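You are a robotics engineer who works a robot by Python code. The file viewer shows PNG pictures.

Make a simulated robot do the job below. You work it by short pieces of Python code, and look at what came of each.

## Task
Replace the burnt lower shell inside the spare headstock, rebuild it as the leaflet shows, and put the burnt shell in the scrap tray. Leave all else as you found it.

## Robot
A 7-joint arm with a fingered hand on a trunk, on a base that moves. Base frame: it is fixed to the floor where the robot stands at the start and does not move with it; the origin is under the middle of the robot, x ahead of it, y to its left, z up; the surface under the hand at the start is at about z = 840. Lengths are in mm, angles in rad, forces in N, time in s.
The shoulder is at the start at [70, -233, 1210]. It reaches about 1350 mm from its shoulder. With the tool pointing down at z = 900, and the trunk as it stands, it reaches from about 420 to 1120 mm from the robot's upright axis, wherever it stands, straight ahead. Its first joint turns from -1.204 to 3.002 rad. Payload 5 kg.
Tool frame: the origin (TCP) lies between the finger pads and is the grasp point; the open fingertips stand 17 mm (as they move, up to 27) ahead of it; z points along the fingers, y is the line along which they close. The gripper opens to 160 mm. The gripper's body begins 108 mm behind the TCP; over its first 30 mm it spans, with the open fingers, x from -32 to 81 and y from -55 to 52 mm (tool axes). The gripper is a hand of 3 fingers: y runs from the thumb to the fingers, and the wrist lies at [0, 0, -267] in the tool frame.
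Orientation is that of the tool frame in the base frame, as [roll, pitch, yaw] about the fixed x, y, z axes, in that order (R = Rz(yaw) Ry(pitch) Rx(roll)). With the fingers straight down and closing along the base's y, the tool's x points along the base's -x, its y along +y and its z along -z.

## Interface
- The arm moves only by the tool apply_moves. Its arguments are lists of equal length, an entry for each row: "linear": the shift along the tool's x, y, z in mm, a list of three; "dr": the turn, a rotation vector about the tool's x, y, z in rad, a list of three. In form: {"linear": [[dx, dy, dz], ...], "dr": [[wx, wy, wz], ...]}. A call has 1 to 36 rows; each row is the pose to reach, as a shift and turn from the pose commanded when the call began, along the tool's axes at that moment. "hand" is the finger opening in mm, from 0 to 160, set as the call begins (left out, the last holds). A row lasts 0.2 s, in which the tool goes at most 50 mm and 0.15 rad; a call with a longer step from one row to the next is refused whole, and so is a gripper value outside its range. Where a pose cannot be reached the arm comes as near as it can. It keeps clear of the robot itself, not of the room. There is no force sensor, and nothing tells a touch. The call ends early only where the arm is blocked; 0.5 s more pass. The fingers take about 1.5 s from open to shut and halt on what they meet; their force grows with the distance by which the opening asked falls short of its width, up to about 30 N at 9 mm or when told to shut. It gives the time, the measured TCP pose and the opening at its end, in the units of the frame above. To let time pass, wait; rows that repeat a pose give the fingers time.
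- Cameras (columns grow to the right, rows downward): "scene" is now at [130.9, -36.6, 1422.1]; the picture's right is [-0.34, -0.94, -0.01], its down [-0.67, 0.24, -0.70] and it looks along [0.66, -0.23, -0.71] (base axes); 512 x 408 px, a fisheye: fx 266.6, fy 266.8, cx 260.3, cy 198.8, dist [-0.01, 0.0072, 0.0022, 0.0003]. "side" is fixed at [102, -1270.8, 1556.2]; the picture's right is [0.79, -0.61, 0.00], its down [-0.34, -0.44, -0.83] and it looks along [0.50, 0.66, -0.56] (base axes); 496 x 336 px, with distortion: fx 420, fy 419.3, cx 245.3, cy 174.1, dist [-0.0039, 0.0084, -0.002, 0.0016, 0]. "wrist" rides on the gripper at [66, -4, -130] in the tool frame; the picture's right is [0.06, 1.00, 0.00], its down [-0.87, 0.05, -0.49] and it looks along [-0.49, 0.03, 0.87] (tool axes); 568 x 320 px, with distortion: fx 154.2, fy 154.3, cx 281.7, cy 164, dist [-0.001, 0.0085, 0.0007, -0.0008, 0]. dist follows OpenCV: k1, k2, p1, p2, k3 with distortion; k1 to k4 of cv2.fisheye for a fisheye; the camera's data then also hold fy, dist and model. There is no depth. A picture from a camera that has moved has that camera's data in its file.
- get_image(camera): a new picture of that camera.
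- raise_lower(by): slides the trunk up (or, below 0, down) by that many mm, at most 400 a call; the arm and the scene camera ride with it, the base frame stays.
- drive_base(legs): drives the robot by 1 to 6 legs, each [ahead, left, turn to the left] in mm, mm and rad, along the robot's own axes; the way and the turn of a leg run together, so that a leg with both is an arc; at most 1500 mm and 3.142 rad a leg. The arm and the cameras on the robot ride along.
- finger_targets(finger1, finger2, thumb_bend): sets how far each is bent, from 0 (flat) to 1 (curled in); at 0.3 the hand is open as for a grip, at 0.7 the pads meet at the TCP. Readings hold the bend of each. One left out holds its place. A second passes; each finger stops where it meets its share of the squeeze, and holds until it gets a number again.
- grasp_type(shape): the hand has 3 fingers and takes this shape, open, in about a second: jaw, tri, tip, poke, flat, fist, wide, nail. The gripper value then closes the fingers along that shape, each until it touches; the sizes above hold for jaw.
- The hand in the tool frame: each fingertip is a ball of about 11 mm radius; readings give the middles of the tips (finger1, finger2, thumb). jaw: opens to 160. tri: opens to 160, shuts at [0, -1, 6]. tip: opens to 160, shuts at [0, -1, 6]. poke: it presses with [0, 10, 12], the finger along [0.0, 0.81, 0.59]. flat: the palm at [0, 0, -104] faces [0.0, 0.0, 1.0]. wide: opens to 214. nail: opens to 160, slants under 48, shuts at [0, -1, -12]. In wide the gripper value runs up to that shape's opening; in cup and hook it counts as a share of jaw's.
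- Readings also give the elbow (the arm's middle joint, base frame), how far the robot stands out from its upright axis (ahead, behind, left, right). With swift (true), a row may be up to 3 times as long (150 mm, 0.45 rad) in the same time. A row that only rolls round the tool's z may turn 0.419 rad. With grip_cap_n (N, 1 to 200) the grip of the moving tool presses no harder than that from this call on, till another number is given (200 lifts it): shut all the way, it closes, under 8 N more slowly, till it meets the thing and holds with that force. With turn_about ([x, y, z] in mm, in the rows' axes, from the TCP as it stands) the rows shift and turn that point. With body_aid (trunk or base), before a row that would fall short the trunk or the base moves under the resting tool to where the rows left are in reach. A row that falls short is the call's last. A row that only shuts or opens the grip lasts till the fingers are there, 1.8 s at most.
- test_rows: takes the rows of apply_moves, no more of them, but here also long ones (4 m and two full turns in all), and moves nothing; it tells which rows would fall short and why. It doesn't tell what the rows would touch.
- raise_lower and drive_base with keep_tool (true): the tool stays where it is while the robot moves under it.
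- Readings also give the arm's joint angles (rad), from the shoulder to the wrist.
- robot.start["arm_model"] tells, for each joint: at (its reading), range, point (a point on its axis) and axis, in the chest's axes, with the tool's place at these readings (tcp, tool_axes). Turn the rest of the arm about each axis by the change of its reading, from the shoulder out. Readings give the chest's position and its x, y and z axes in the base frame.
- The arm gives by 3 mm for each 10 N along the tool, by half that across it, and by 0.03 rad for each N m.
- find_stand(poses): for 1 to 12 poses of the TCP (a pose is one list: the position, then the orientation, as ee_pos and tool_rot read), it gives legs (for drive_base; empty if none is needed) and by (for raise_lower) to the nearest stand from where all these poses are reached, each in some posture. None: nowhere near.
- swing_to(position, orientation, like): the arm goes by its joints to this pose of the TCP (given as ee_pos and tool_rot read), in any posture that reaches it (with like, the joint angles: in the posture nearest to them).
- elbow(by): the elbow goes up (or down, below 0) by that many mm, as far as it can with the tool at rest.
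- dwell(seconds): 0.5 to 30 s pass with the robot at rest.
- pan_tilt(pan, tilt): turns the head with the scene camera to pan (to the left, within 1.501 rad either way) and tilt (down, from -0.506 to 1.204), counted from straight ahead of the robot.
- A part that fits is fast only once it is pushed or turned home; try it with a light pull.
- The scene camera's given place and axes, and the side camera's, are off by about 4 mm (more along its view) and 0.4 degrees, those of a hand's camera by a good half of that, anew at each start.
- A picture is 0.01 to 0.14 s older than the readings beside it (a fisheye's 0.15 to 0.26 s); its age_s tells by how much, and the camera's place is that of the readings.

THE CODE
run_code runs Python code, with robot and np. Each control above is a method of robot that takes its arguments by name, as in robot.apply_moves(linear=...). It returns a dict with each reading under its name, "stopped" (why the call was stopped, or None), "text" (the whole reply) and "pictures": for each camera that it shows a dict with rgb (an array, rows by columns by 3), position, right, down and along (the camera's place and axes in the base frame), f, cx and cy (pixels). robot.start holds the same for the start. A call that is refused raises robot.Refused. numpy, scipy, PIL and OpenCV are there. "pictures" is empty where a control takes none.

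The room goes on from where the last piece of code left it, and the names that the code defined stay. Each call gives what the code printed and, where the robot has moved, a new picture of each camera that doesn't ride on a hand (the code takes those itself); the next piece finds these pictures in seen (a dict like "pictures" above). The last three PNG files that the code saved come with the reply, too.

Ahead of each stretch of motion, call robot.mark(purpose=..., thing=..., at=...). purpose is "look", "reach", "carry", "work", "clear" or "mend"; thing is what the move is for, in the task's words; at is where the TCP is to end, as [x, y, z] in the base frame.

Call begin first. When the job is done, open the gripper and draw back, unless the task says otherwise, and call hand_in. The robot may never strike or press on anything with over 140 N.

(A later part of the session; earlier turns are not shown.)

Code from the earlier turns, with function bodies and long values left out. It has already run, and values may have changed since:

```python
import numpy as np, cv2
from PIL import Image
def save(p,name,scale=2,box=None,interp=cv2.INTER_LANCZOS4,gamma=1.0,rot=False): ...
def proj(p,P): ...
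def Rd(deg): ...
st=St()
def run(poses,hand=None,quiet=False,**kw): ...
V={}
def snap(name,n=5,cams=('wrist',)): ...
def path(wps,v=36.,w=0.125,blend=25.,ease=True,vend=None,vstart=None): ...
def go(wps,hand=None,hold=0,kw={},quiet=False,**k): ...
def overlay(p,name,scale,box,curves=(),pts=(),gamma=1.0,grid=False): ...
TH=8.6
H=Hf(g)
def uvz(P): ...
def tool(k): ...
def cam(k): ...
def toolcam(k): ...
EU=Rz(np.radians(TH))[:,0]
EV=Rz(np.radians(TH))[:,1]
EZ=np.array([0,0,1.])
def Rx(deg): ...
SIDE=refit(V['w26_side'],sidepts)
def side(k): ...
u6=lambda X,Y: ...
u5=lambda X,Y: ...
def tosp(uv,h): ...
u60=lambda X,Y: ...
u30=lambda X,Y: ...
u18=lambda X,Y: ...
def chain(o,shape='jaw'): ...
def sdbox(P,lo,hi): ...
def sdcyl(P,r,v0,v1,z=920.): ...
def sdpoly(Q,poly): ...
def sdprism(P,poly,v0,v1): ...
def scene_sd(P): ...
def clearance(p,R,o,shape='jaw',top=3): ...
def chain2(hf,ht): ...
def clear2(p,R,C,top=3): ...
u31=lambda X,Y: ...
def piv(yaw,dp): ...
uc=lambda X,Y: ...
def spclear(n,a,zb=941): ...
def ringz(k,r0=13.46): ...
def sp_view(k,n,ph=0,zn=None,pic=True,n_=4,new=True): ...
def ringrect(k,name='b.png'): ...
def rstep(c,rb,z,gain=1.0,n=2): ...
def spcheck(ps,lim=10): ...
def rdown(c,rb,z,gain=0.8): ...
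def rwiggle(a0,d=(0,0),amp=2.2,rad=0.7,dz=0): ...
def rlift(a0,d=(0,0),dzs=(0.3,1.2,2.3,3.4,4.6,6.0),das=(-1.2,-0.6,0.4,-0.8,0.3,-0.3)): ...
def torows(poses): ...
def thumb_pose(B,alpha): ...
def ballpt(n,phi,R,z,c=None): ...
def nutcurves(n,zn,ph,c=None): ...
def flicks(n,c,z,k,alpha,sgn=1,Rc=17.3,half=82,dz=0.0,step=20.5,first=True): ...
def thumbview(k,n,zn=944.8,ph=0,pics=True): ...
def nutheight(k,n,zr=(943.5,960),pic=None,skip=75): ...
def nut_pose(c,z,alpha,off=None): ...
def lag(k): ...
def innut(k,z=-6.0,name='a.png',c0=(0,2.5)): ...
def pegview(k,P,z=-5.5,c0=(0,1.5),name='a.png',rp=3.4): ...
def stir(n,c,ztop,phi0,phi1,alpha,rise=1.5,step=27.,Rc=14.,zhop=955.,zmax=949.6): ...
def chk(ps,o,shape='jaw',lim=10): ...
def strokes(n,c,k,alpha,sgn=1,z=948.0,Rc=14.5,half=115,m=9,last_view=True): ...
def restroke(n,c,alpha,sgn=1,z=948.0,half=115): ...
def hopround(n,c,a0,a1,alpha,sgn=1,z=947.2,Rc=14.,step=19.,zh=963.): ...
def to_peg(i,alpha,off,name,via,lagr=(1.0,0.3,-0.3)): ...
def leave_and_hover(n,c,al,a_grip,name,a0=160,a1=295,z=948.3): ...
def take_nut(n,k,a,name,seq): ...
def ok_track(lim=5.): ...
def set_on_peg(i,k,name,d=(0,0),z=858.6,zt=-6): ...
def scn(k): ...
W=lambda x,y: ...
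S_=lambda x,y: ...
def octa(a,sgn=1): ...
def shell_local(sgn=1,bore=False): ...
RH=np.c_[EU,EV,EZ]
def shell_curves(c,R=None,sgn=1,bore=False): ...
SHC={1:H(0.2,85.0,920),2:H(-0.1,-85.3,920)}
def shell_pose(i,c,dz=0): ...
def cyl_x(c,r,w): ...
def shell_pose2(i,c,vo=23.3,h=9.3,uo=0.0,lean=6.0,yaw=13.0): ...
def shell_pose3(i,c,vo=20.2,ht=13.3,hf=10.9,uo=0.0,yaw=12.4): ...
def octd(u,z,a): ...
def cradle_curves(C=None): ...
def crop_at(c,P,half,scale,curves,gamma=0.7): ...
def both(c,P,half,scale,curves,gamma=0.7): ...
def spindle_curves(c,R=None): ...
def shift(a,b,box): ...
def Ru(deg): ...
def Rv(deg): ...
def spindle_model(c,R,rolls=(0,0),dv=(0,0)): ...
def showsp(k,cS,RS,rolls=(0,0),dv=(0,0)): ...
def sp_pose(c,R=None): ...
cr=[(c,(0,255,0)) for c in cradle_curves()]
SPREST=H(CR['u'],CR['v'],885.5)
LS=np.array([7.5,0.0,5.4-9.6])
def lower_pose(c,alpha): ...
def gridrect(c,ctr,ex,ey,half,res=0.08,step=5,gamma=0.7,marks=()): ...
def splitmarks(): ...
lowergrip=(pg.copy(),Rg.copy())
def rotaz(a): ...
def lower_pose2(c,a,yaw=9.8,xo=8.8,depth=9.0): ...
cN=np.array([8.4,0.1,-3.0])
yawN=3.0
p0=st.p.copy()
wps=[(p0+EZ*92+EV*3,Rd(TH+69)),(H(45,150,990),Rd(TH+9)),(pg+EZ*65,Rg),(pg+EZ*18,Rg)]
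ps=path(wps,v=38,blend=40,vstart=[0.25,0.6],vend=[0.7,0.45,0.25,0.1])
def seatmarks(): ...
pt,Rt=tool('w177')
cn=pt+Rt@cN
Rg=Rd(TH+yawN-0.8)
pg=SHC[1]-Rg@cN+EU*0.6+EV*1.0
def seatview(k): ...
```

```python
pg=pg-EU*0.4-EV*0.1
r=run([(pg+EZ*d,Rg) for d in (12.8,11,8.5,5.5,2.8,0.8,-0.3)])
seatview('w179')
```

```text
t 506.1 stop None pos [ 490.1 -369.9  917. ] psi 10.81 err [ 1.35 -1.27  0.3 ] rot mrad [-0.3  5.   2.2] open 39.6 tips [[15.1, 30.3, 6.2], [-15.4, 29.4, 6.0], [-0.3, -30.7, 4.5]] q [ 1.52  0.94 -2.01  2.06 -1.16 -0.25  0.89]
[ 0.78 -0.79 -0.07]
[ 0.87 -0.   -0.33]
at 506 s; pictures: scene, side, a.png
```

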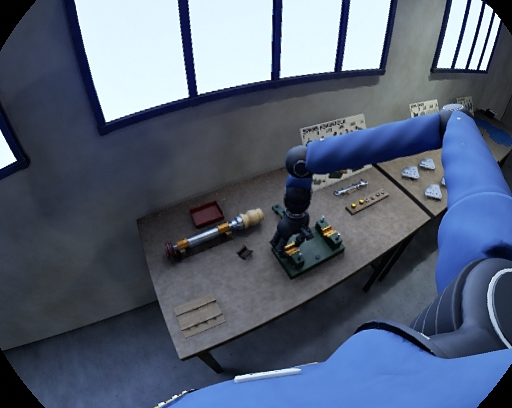

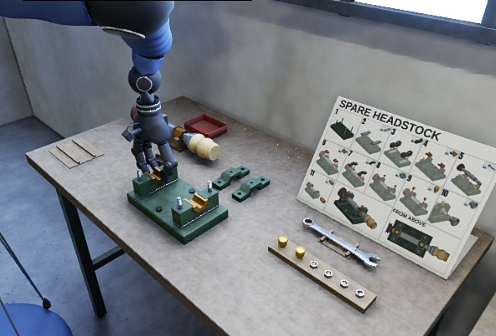

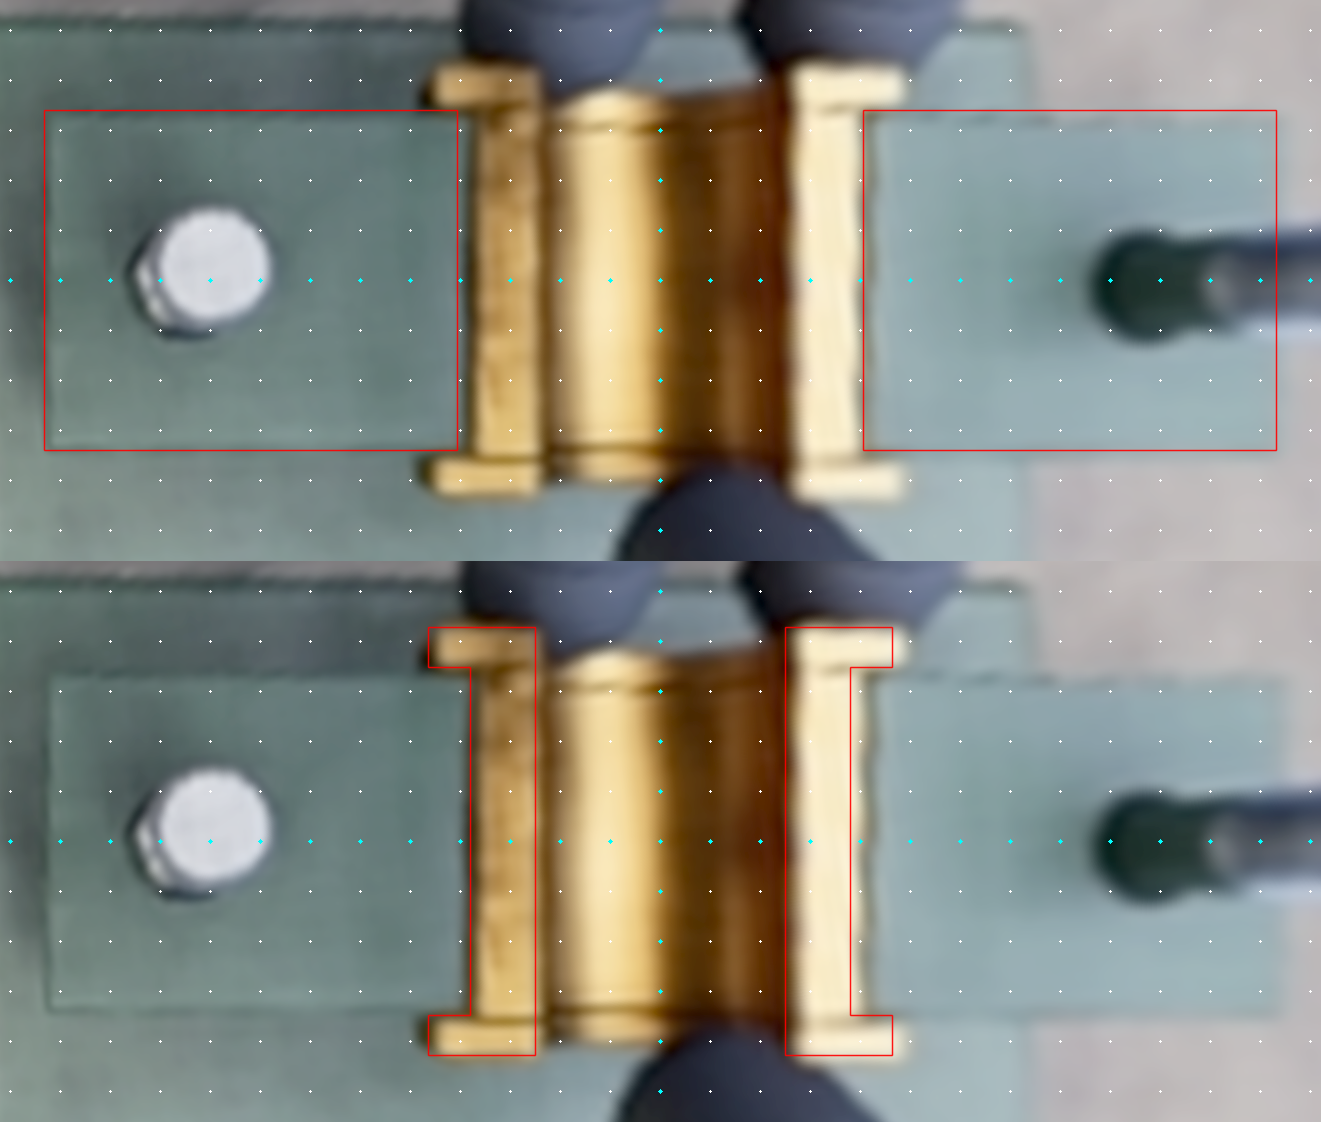

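```python
robot.mark(purpose="work",thing="new lower shell",at=list(pg-EZ*2))
r=run([(pg-EZ*1.3,Rg),(pg-EZ*2.0,Rg)])
robot.mark(purpose="clear",thing="new lower shell",at=list(pg+EZ*30))
r=run([(st.p+EZ*1.0,Rg)],hand=62,quiet=True)
r=go([(pg+EZ*27,Rg)],v=16,vstart=[0.4],vend=[0.6])
snap('w180',8,cams=('wrist','side'))
Image.fromarray(np.vstack([gridrect(cam('w180'),SHC[1],EU,EV,(66,28),res=0.1,marks=seatmarks()+splitmarks(),gamma=0.7),gridrect(cam('w180'),SHC[2],EU,EV,(66,28),res=0.1,marks=splitmarks(),gamma=0.7)])).save('a.png')
save(V['w180_side'],'b.png',8,box=(120,150,230,235))
```

```text
t 506.8 stop None pos [ 489.6 -369.7  916.8] psi 10.81 err [ 0.85 -1.07  1.8 ] rot mrad [-0.3  5.   2.2] open 39.6 tips [[15.1, 30.3, 6.2], [-15.4, 29.4, 6.0], [-0.3, -30.7, 4.5]] q [ 1.51  0.94 -2.01  2.06 -1.16 -0.25  0.88]
t 509.3 stop None pos [ 489.3 -369.2  943.8] psi 10.92 err [ 0.55 -0.57 -0.2 ] rot mrad [0.  3.1 4.2] open 61.1 tips [[15.7, 42.7, 6.6], [-14.9, 40.7, 5.1], [0.3, -43.4, 5.6]] q [ 1.56  0.95 -2.    2.09 -1.19 -0.22  0.91]
at 509 s; pictures: scene, side, a.png, b.png
```

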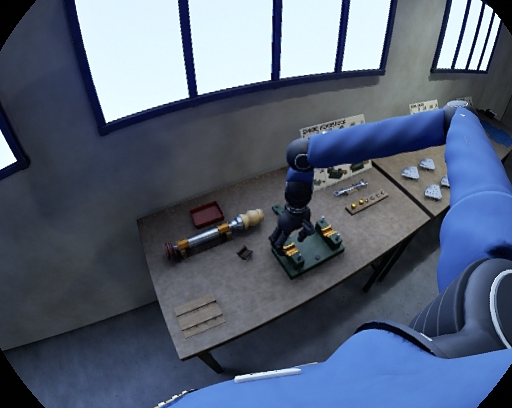

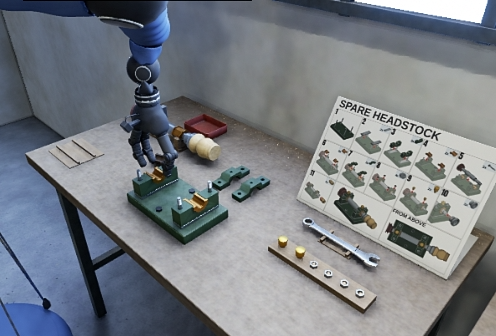

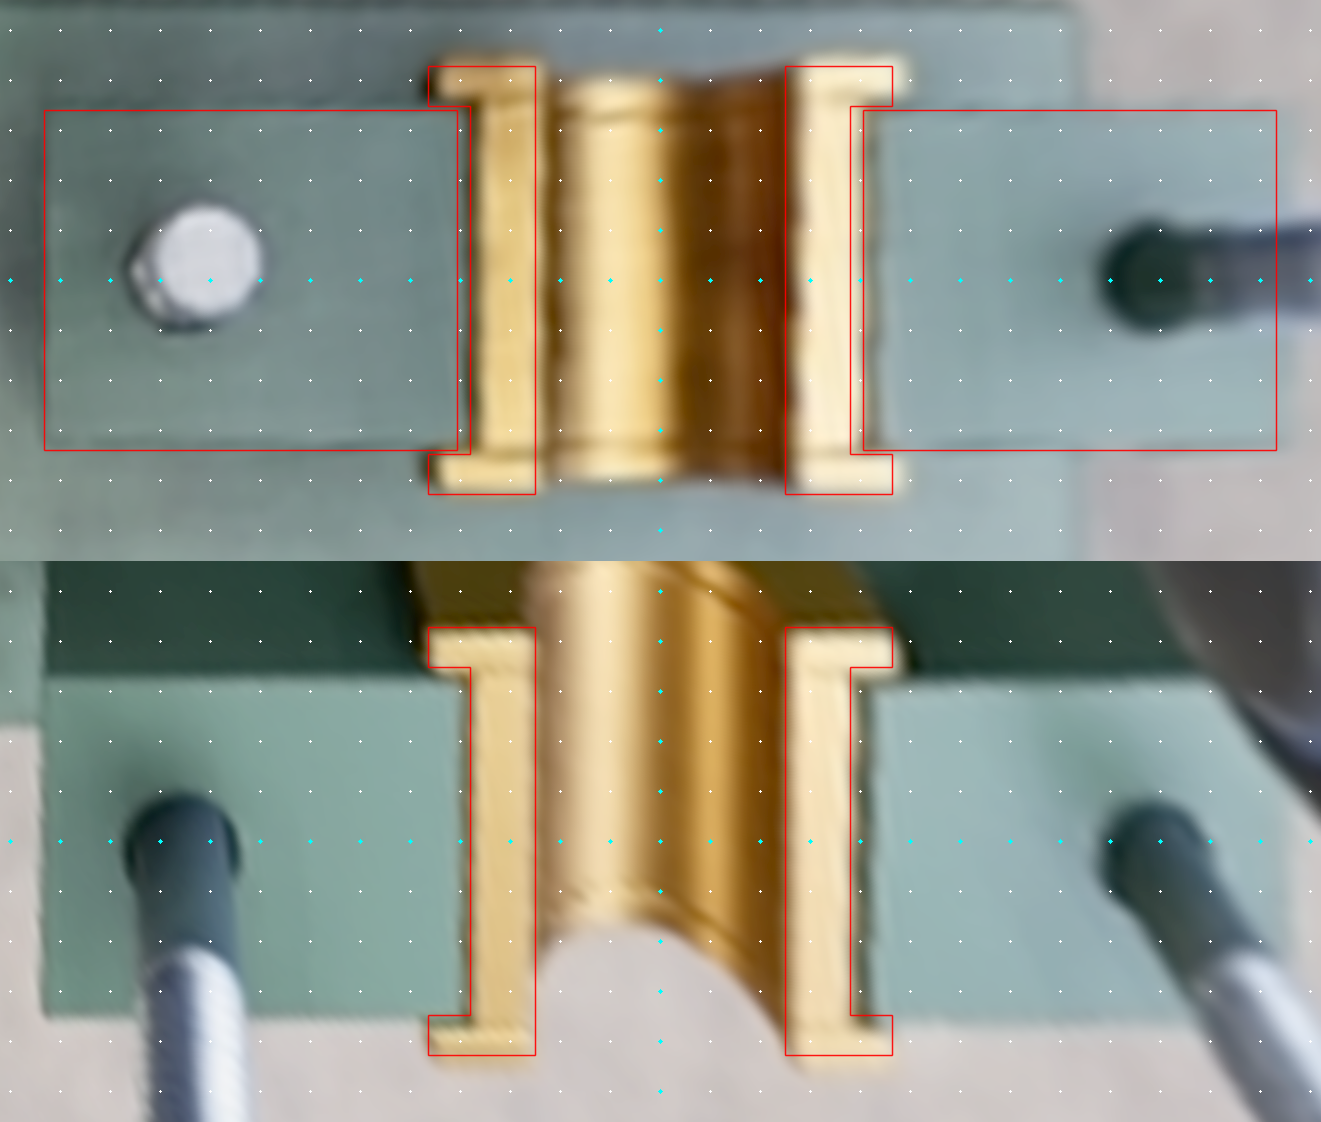

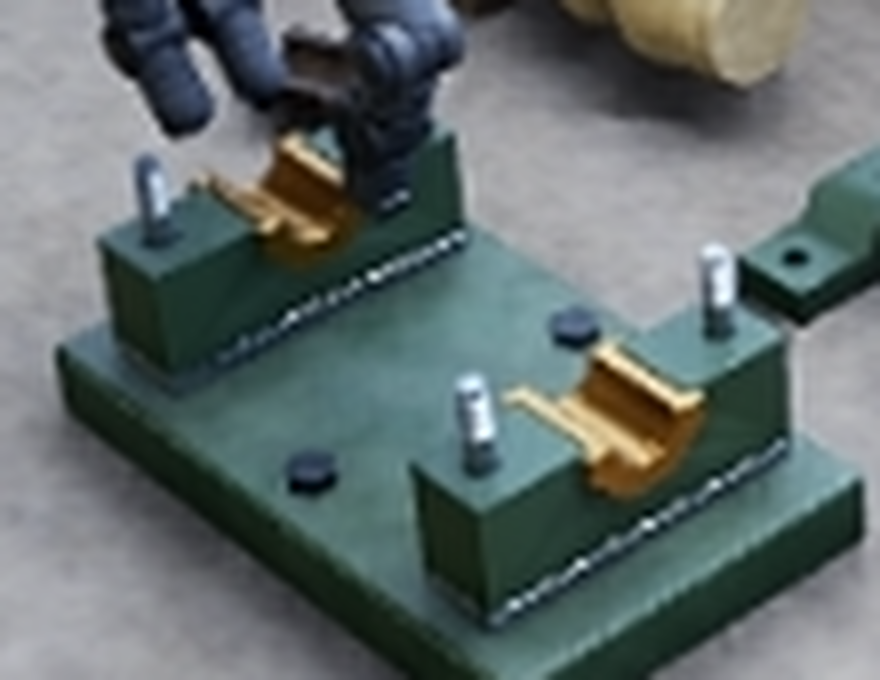

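```python
Rg=Rd(TH+90); pg=SPREST+EV*8+EU*0.2-EZ*6.5
robot.mark(purpose="reach",thing="spindle",at=list(pg))
p0=st.p.copy()
wps=[(p0+EZ*42+EV*8,Rd(TH+6)),(H(185,300,965),Rd(TH+78)),(pg+EZ*62,Rg),(pg,Rg)]
ps=path(wps,v=38,w=0.135,blend=35,vstart=[0.4,0.75],vend=[0.7,0.45,0.25,0.1]); print(len(ps))
r=run(ps,grip_cap_n=200)
snap('w181',6,cams=('wrist',)); print(lag('w181'))
cs=spindle_model(SPREST,RH)
Image.fromarray(np.hstack([overlay(cam('w181'),None,4,(200,0,380,280),curves=cc,gamma=0.8) for cc in (cs[:6]+cs[7:]+cr,[])])).save('a.png')
```

```text
17
t 513.1 stop None pos [662.3 -80.2 878.8] psi 98.41 err [ 1.24 -0.31 -0.2 ] rot mrad [ 2.9  1.  -1.2] open 61.3 tips [[15.7, 42.7, 6.6], [-14.9, 40.7, 5.1], [0.3, -43.4, 5.6]] q [ 1.53  0.31 -2.05  1.56 -1.08 -0.04 -0.47]
[ 1.09 -0.37 -0.26]
at 513 s; pictures: scene, side, a.png
```

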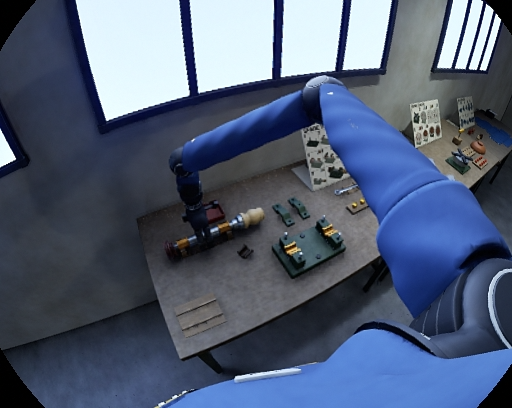

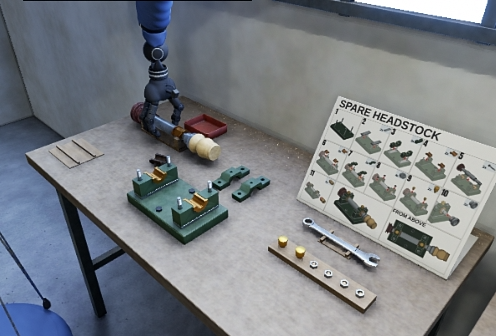

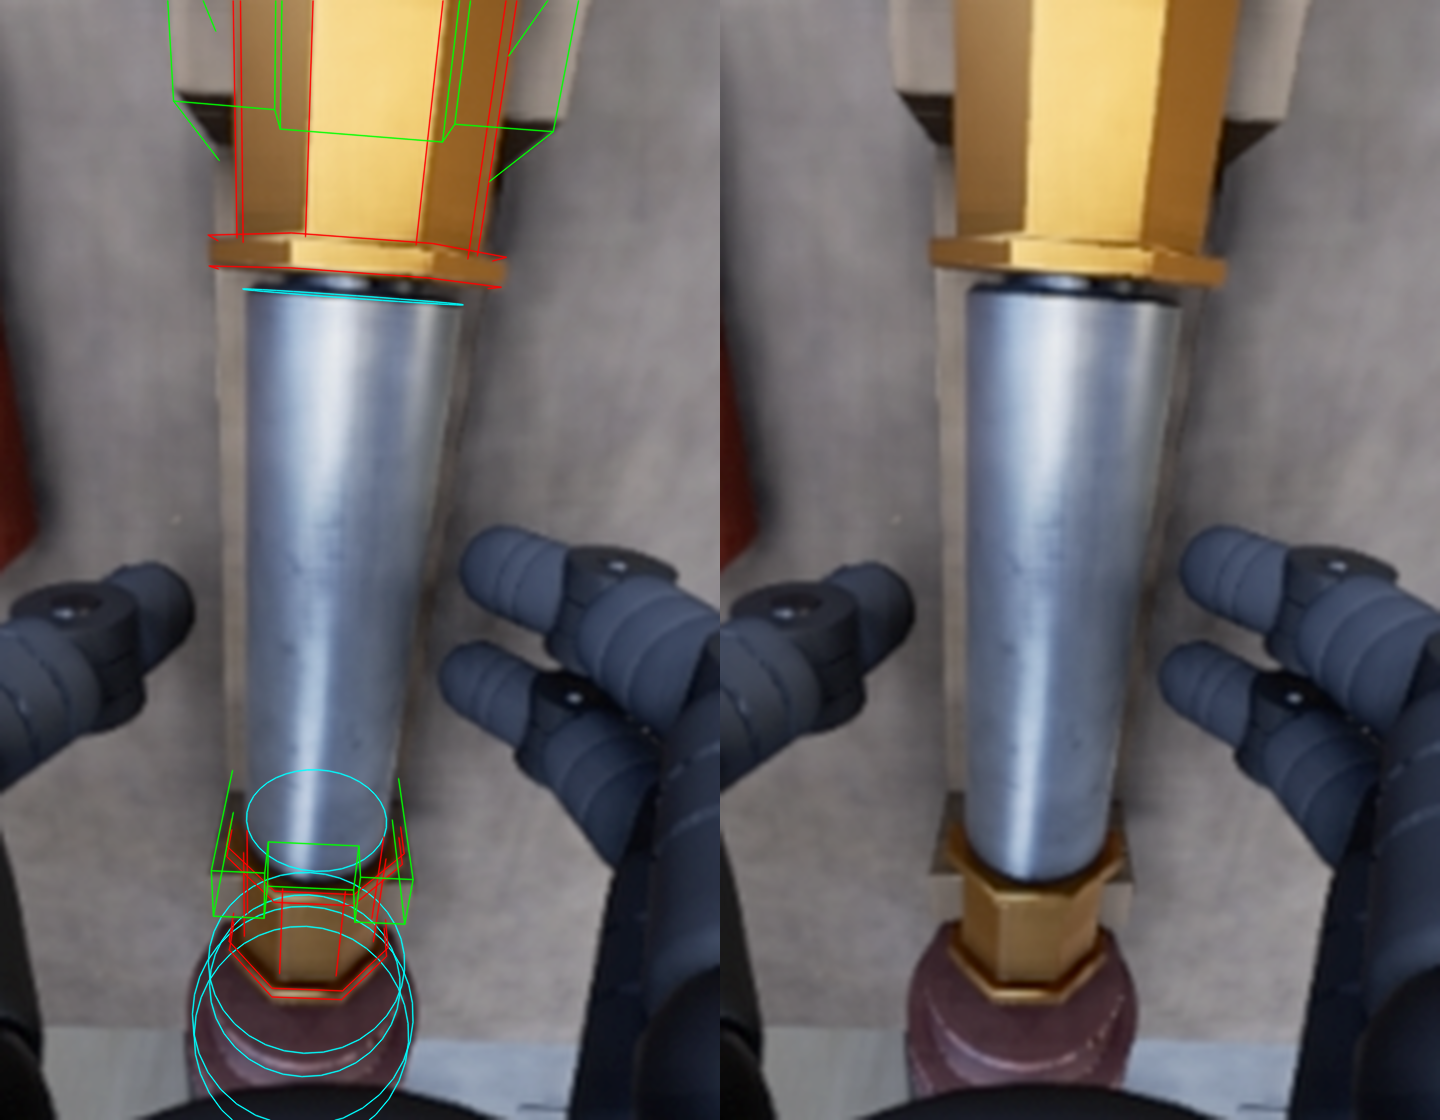

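```python
r=run([(st.p,st.R)],hand=0)
snap('w182',4); print(lag('w182'))
robot.mark(purpose="carry",thing="spindle with the upper shells",at=list(H(0.9,8,914)))
p0=st.p.copy()
r=run([(p0+EZ*d,st.R) for d in (1.2,3,5,7,9,11,13.5,16.5,19,20.5)])
snap('w183',6,cams=('wrist','side')); print(lag('w183'))
pt,Rt=tool('w182'); cS=Rt.T@(SPREST-pt); RS=Rt.T@RH; print(cS)
pt,Rt=tool('w183'); cs=spindle_model(pt+Rt@cS,Rt@RS)
Image.fromarray(np.hstack([overlay(cam('w182'),None,4,(200,0,380,280),curves=spindle_model(SPREST,RH)[7:],gamma=0.8),overlay(cam('w183'),None,4,(200,0,380,280),curves=cs[7:],gamma=0.8)])).save('a.png')
Image.fromarray(np.hstack([cv2.resize(V[k+'_side']['rgb'][85:170,120:230],None,fx=6,fy=6,interpolation=cv2.INTER_LANCZOS4) for k in ('w164','w183')])).save('b.png')
```

```text
t 514.8 stop None pos [662.5 -80.4 876.8] psi 98.41 err [ 1.44 -0.51 -2.2 ] rot mrad [ 2.7  2.  -1.2] open 24.0 tips [[14.7, 23.6, 6.5], [-14.9, 23.6, 6.0], [0.4, -21.7, 3.7]] q [ 1.52  0.31 -2.05  1.56 -1.08 -0.04 -0.47]
[ 1.33 -0.56 -2.08]
t 517.3 stop None pos [661.5 -79.8 899.7] psi 98.47 err [0.44 0.09 0.2 ] rot mrad [ 3.7  2.2 -0.2] open 21.4 tips [[15.1, 22.7, 6.7], [-15.2, 21.8, 4.9], [0.5, -20.7, 3.6]] q [ 1.55  0.33 -2.03  1.59 -1.1  -0.03 -0.45]
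[0.07 0.12 0.02]
[ 7.23  1.44 -8.6 ]
at 517 s; pictures: scene, side, a.png, b.png
```

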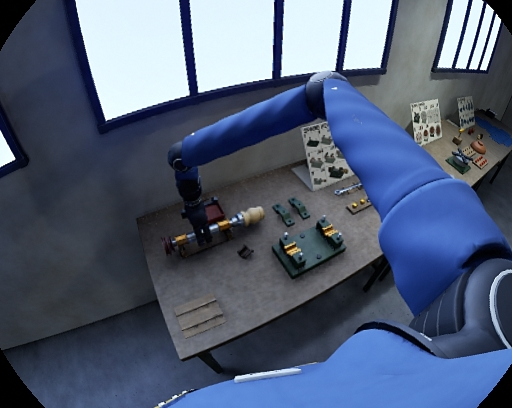

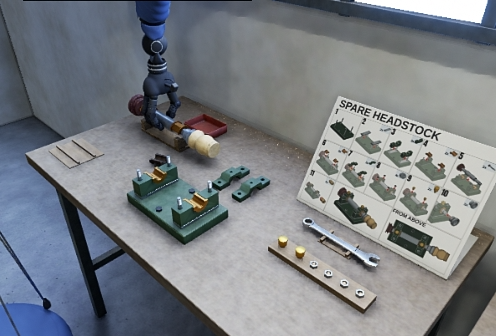

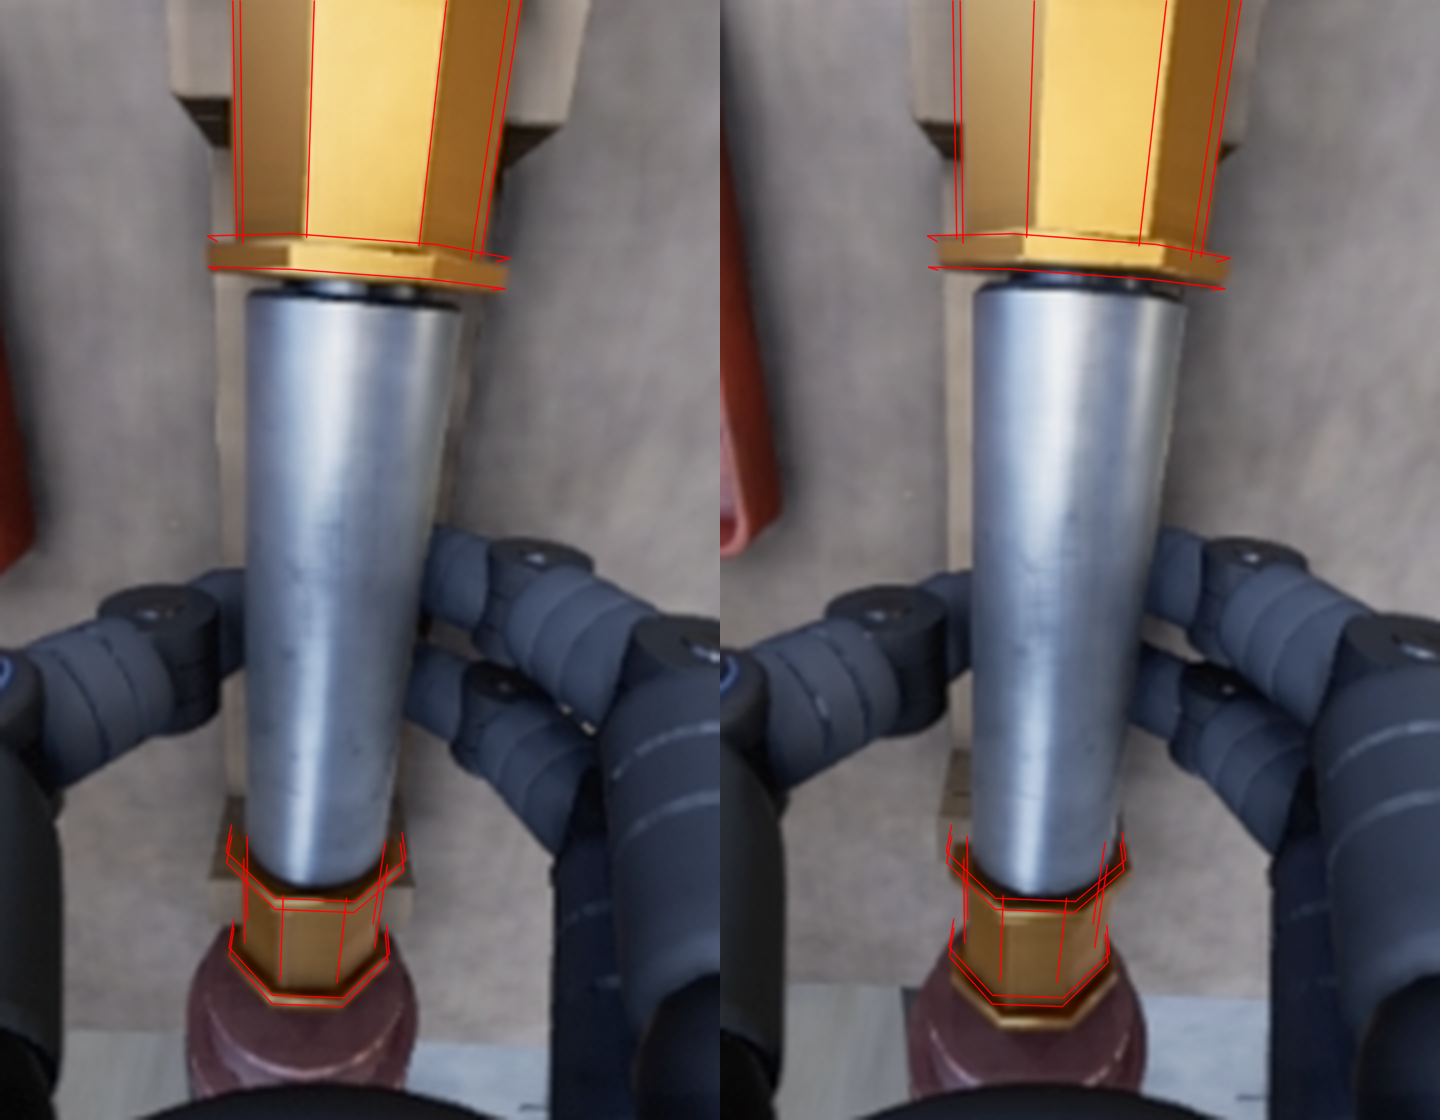

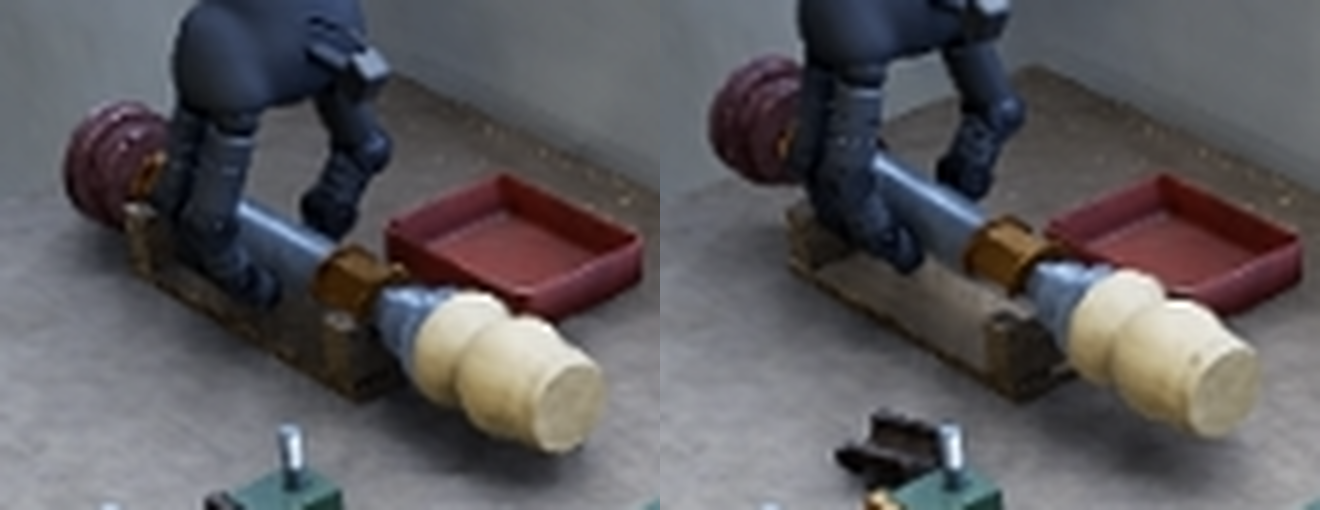

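```python
def shift2(a,b,box,guess):
    x0,y0,x1,y1=box
    ga=a['rgb'].astype(np.float32); gb=b['rgb'].astype(np.float32)
    T=cv2.resize(ga[y0:y1,x0:x1],None,fx=8,fy=8,interpolation=cv2.INTER_CUBIC)
    gx,gy=int(round(guess[0])),int(round(guess[1])); m=4
    I=cv2.resize(gb[y0+gy-m:y1+gy+m,x0+gx-m:x1+gx+m],None,fx=8,fy=8,interpolation=cv2.INTER_CUBIC)
    res=cv2.matchTemplate(I,T,cv2.TM_CCOEFF_NORMED); _,mx,_,loc=cv2.minMaxLoc(res)
    return np.array([gx-m+loc[0]/8,gy-m+loc[1]/8]),round(mx,3)
out={}
for nm,box,v,g in (('pulley',(128,100,142,120),145,(-2.6,-7.3)),('wood',(203,141,223,162),-240,(-0.7,-2.8))):
    P=SPREST+EV*v; d=proj(SIDE,P+EZ)[0]-proj(SIDE,P)[0]; du=proj(SIDE,P+EU)[0]-proj(SIDE,P)[0]
    s,cc=shift2(V['w164_side'],V['w183_side'],box,g); out[nm]=np.linalg.solve(np.c_[du,d],s); print(nm,s,cc,'du,dz',out[nm].round(1),'dz only',round(s@d/(d@d),1))
print(np.degrees((out['pulley'][1]-out['wood'][1])/385))
RS0=RS.copy(); cS0=cS.copy()
ims=[]
for pit,dz,dy in ((2.6,-0.5,0.7),(3.2,-0.8,0.7)):
    RS=RS0@Rx(pit); cs=spindle_model(pt+Rt@(cS0+[0,dy,dz]),Rt@RS,(-6,-4))
    ims.append(overlay(cam('w183'),None,4,(200,0,380,280),curves=cs[:2]+cs[7:],gamma=0.8))
Image.fromarray(np.hstack(ims)).save('a.png')
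```

```text
pulley [-2.12 -7.62] 0.961 du,dz [-3.9 31.8] dz only 31.0
wood [-0.62 -2.38] 0.967 du,dz [-2.   9.5] dz only 8.7
3.3216091483794186
at 517 s; pictures: a.png
```

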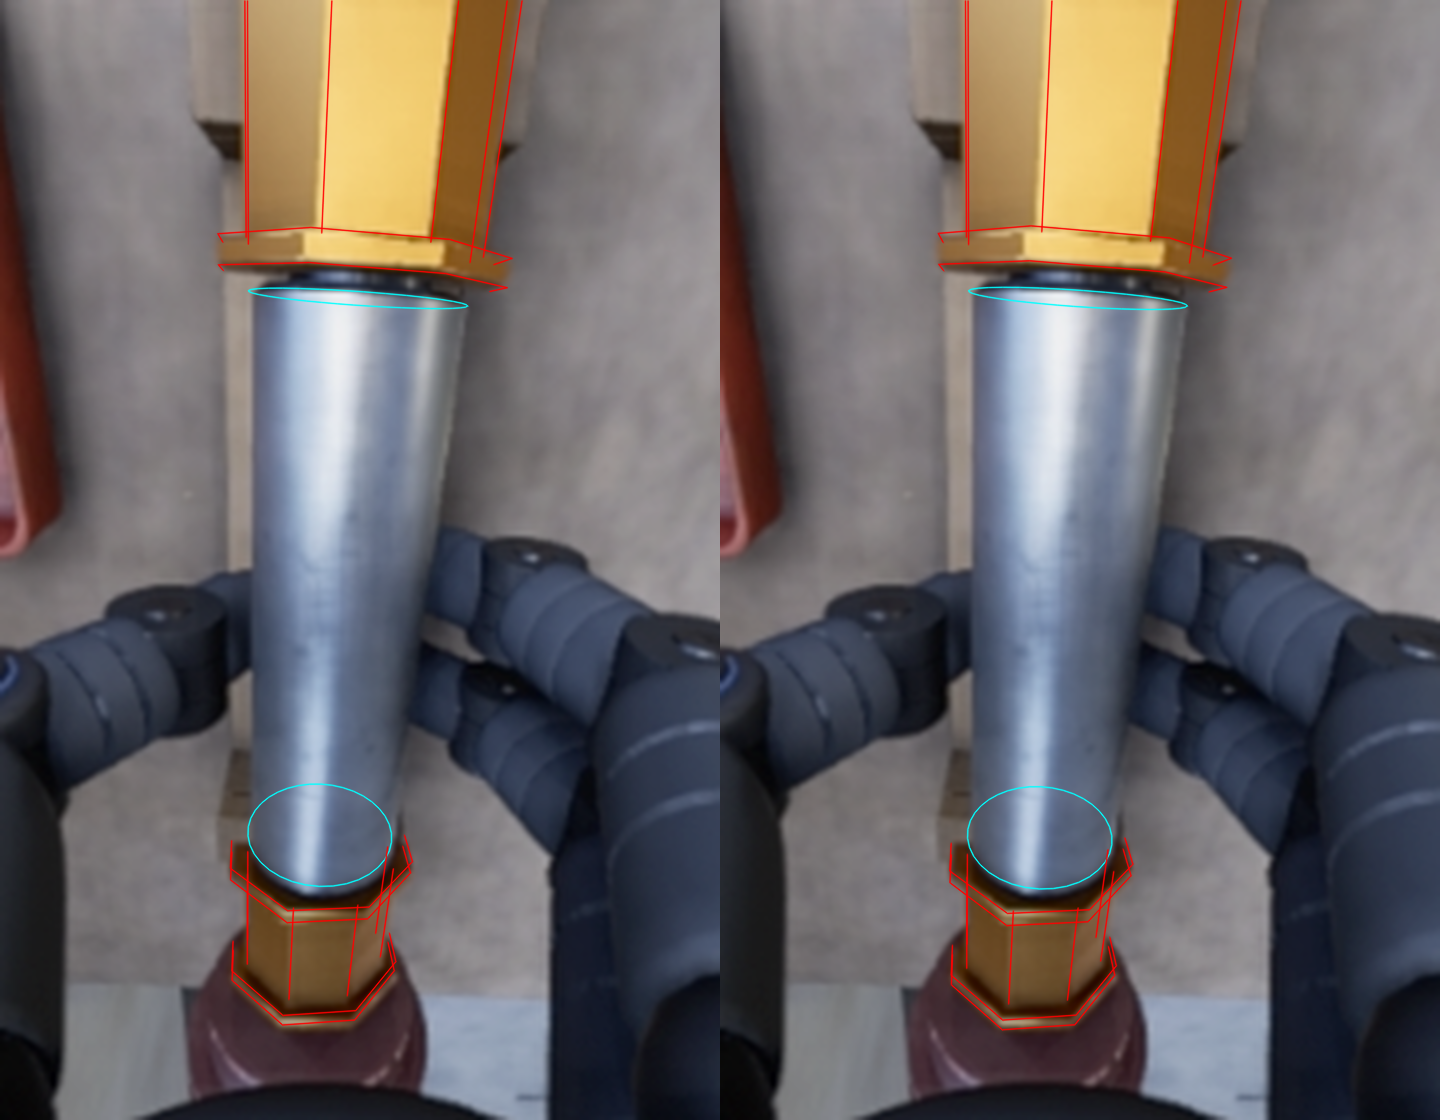

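```python
RS=RS0@Rx(3.3); cS=cS0+[0,0.9,-0.7]; Rl=Rv(3.2)@RH@RS.T
SPC=(SHC[1]+SHC[2])/2; print(uvz(SPC))
wps=[sp_pose(SPREST+EZ*60-EV*5),sp_pose(H(205,250,975)),sp_pose(H(100,22,994)),sp_pose(SPC+EZ*72),sp_pose(SPC+EZ*22)]
ps=path(wps,v=26,w=0.02,blend=45,vstart=[0.15,0.35,0.6,0.85],vend=[0.8,0.6,0.42,0.28,0.16,0.07])
print(len(ps),[uvz(p+R@cS).round(0).tolist() for p,R in ps[-12:]])
r=run(ps)
snap('w184',8,cams=('wrist','side')); print(lag('w184'))
pt,Rt=tool('w184'); cs=spindle_model(pt+Rt@cS,Rt@RS,(-4.5,-2.5)); print((pt+Rt@cS-SPC)@RH,(Rt@RS[:,1])@RH)
blks=[(np.array([SHC[i]+EU*u+EV*v for u,v in m]),(0,255,0)) for i in (1,2) for m in seatmarks()]
Image.fromarray(np.hstack([overlay(cam('w184'),None,4,(180,0,400,280),curves=cs[:2]+cs[7:]+blks,gamma=0.8)])).save('a.png')
overlay(side('w184'),'b.png',7,(115,130,265,245),curves=cs[:6]+cs[7:])
```

```text
[  0.65  -0.15 920.  ]
29 [[119.0, 63.0, 991.0], [106.0, 42.0, 992.0], [88.0, 25.0, 993.0], [65.0, 15.0, 993.0], [41.0, 9.0, 993.0], [17.0, 3.0, 992.0], [2.0, 0.0, 980.0], [1.0, -0.0, 965.0], [1.0, -0.0, 955.0], [1.0, -0.0, 948.0], [1.0, -0.0, 944.0], [1.0, -0.0, 942.0]]
t 524.1 stop None pos [ 494.6 -447.4  932.1] psi 98.29 err [ 1.    0.95 -0.1 ] rot mrad [ 2.1  0.5 -2. ] open 21.5 tips [[15.1, 22.7, 6.7], [-15.2, 21.8, 4.9], [0.4, -20.5, 4.1]] q [ 1.65  0.99 -2.14  2.02 -1.17 -0.17 -0.73]
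[ 0.52  0.41 -0.17]
[ 0.57  0.32 21.83] [0. 1. 0.]
at 524 s; pictures: scene, side, a.png, b.png
```

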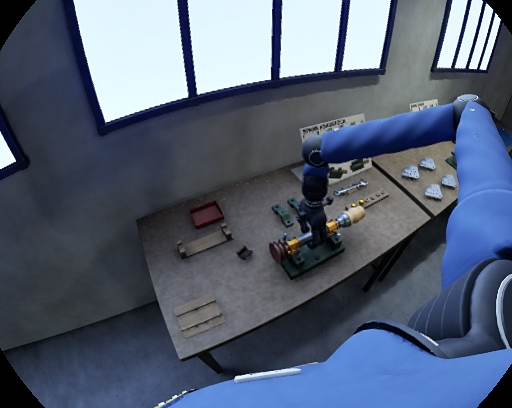

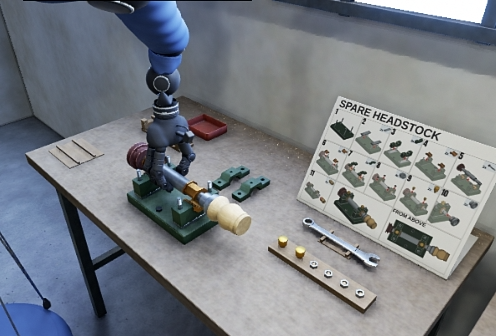

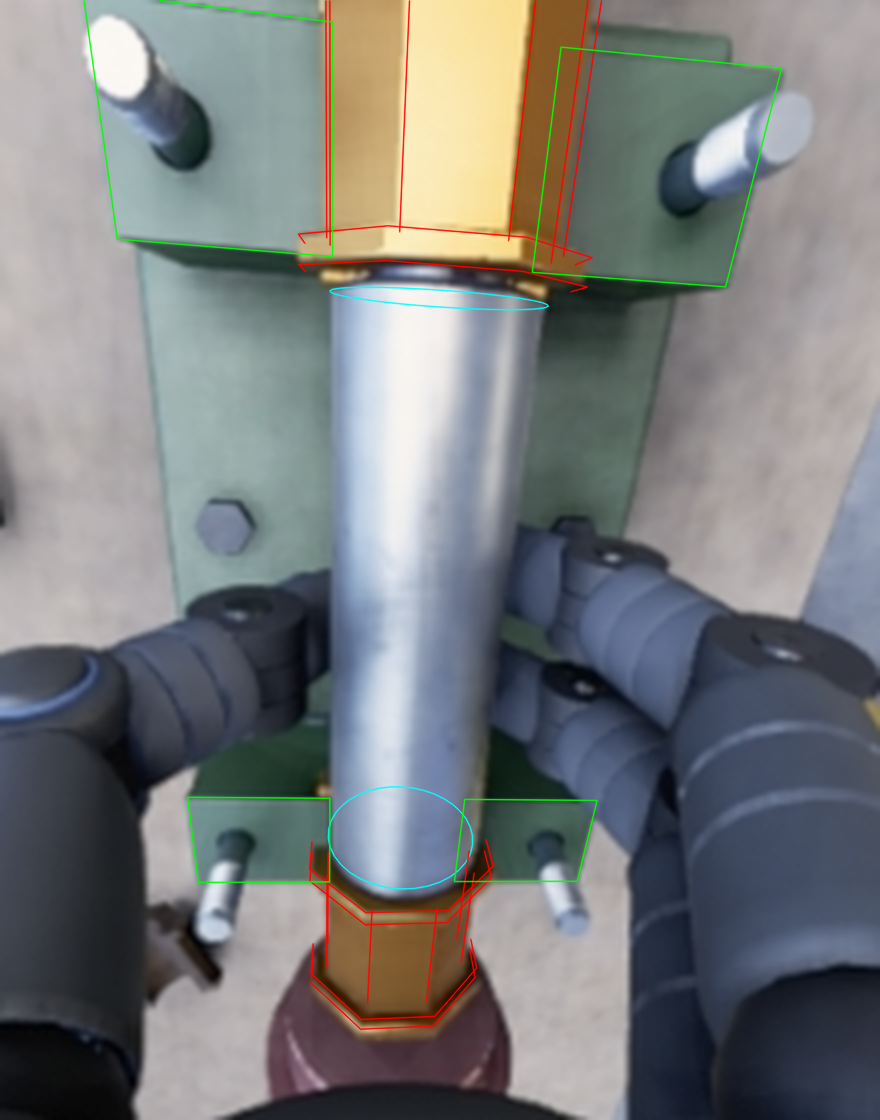

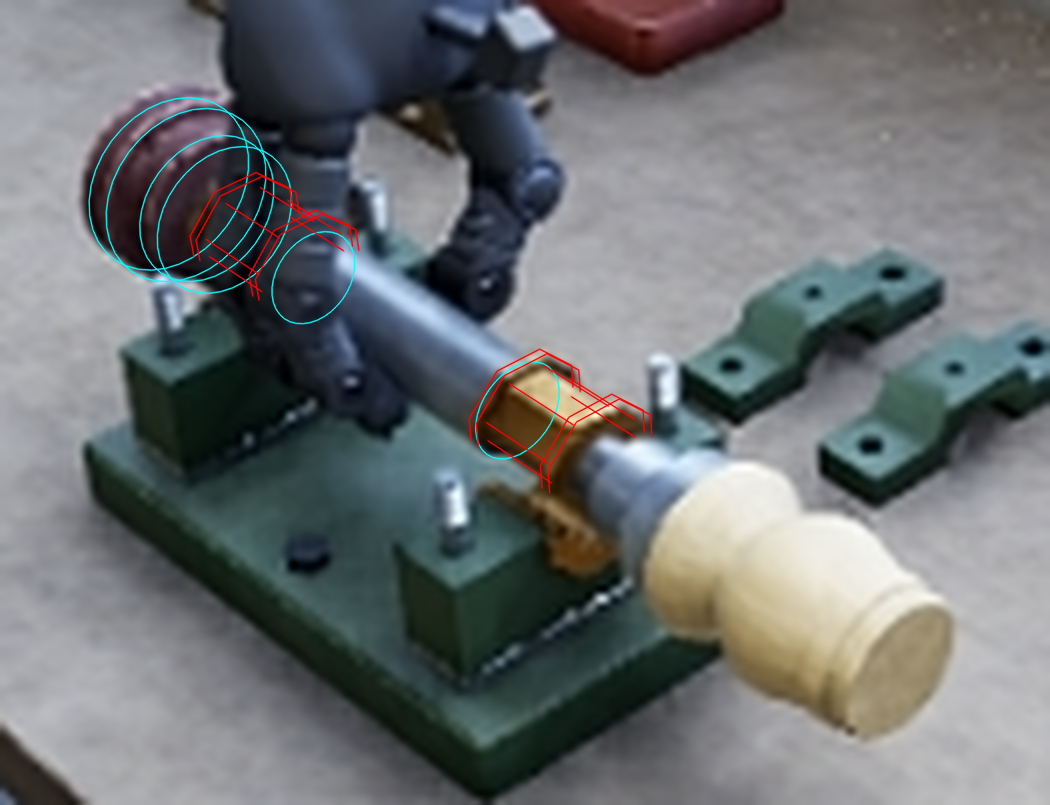

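```python
pt,Rt=tool('w184'); RS=RS0@Rx(4.6); cc=pt+Rt@cS; ax=(Rt@RS)[:,1]
zf=(cc-ax*62)[2]; print(zf, uvz(cam('w184')['position']), uvz(cam('w157')['position']))
def strip(k,z): 
    return gridrect(cam(k),np.r_[(SPC-EV*63.6)[:2],z],EU,EV,(32,9),res=0.05,step=2,gamma=0.8)
Image.fromarray(np.vstack([strip('w157',920),strip('w184',920),strip('w184',zf)])).save('a.png')
cs=spindle_model(cc,Rt@RS,(-4.5,-2.5))
overlay(cam('w184'),'b.png',8,(235,180,325,275),curves=cs[:2]+cs[7:]+blks,gamma=0.8)
```

```text
940.3717644134424 [  13.34  -52.72 1066.39] [   3.55  -71.65 1044.87]
at 524 s; pictures: a.png, b.png
```

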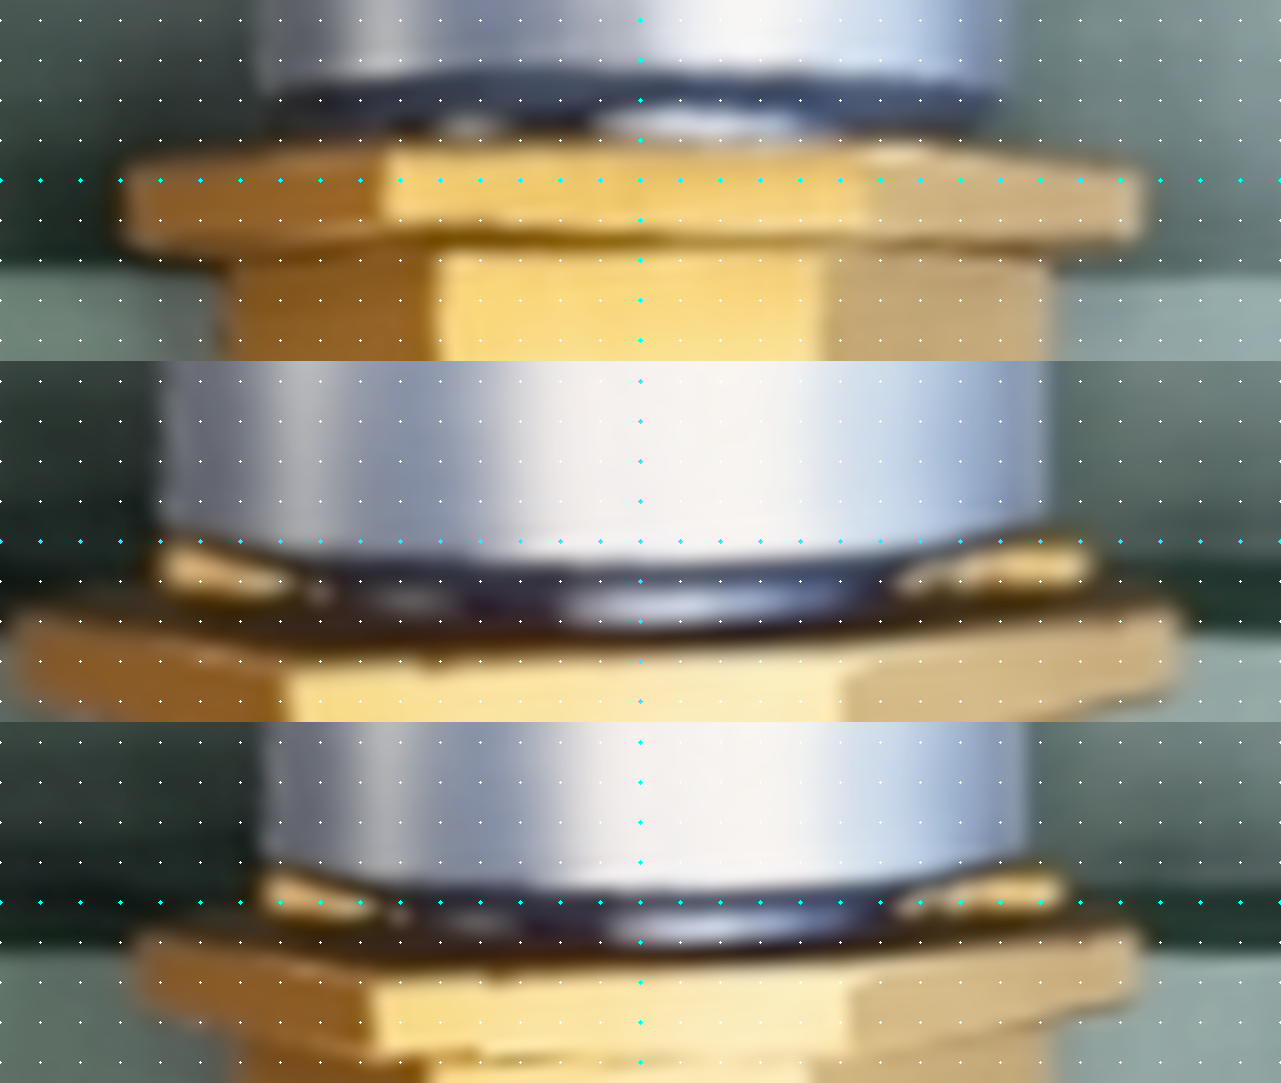

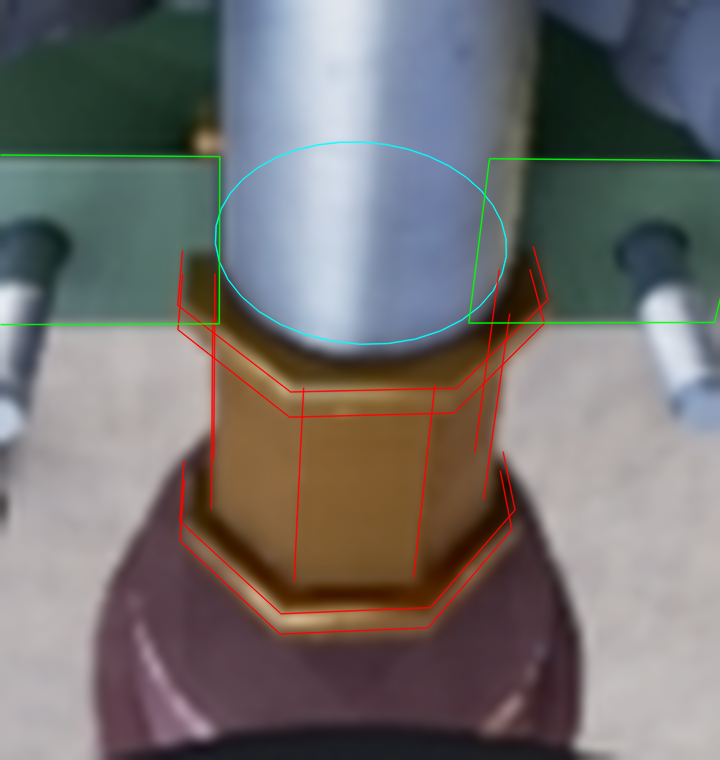

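```python
RS=RS0@Rx(5.4); cS=cS+Rt.T@(-EV*2.6); Rl=Rv(3.2)@RH@RS.T
off=-lag('w184')*[0.6,0.6,0]
p,R=sp_pose(SPC+off)
r=go([(p+EZ*20,R),(p+EZ*15.5,R)],v=3,w=0.012,blend=2,vstart=[0.4,0.8],vend=[0.7,0.4])
def spview(k,prev='w157'):
    snap(k,8,cams=('wrist','side')); print(lag(k))
    pt,Rt=tool(k); cc=pt+Rt@cS; ax=(Rt@RS)[:,1]; zf=(cc-ax*62)[2]; print((cc-SPC)@RH,(ax@RH*1000).round(1))
    Image.fromarray(np.vstack([strip(prev,920),strip(k,920),strip(k,zf)])).save('a.png')
    cs=spindle_model(cc,Rt@RS,(-4.5,-2.5))
    overlay(cam(k),'b.png',4,(180,0,400,280),curves=cs[:2]+cs[7:]+blks,gamma=0.8)
    overlay(side(k),'c.png',7,(115,130,265,245),curves=cs[:6]+cs[7:])
spview('w185')
```

```text
t 525.8 stop None pos [ 492.4 -446.2  926. ] psi 98.16 err [-0.54  0.19  0.64] rot mrad [ 3.3  3.6 -4.3] open 21.2 tips [[15.1, 22.7, 6.7], [-15.2, 21.8, 4.9], [0.4, -20.5, 4.1]] q [ 1.64  0.97 -2.15  2.02 -1.19 -0.21 -0.7 ]
[ 0.23 -0.37 -0.1 ]
[-0.18 -0.62 15.38] [   3.9 1000.     2.8]
at 526 s; pictures: scene, side, a.png, b.png, c.png
```

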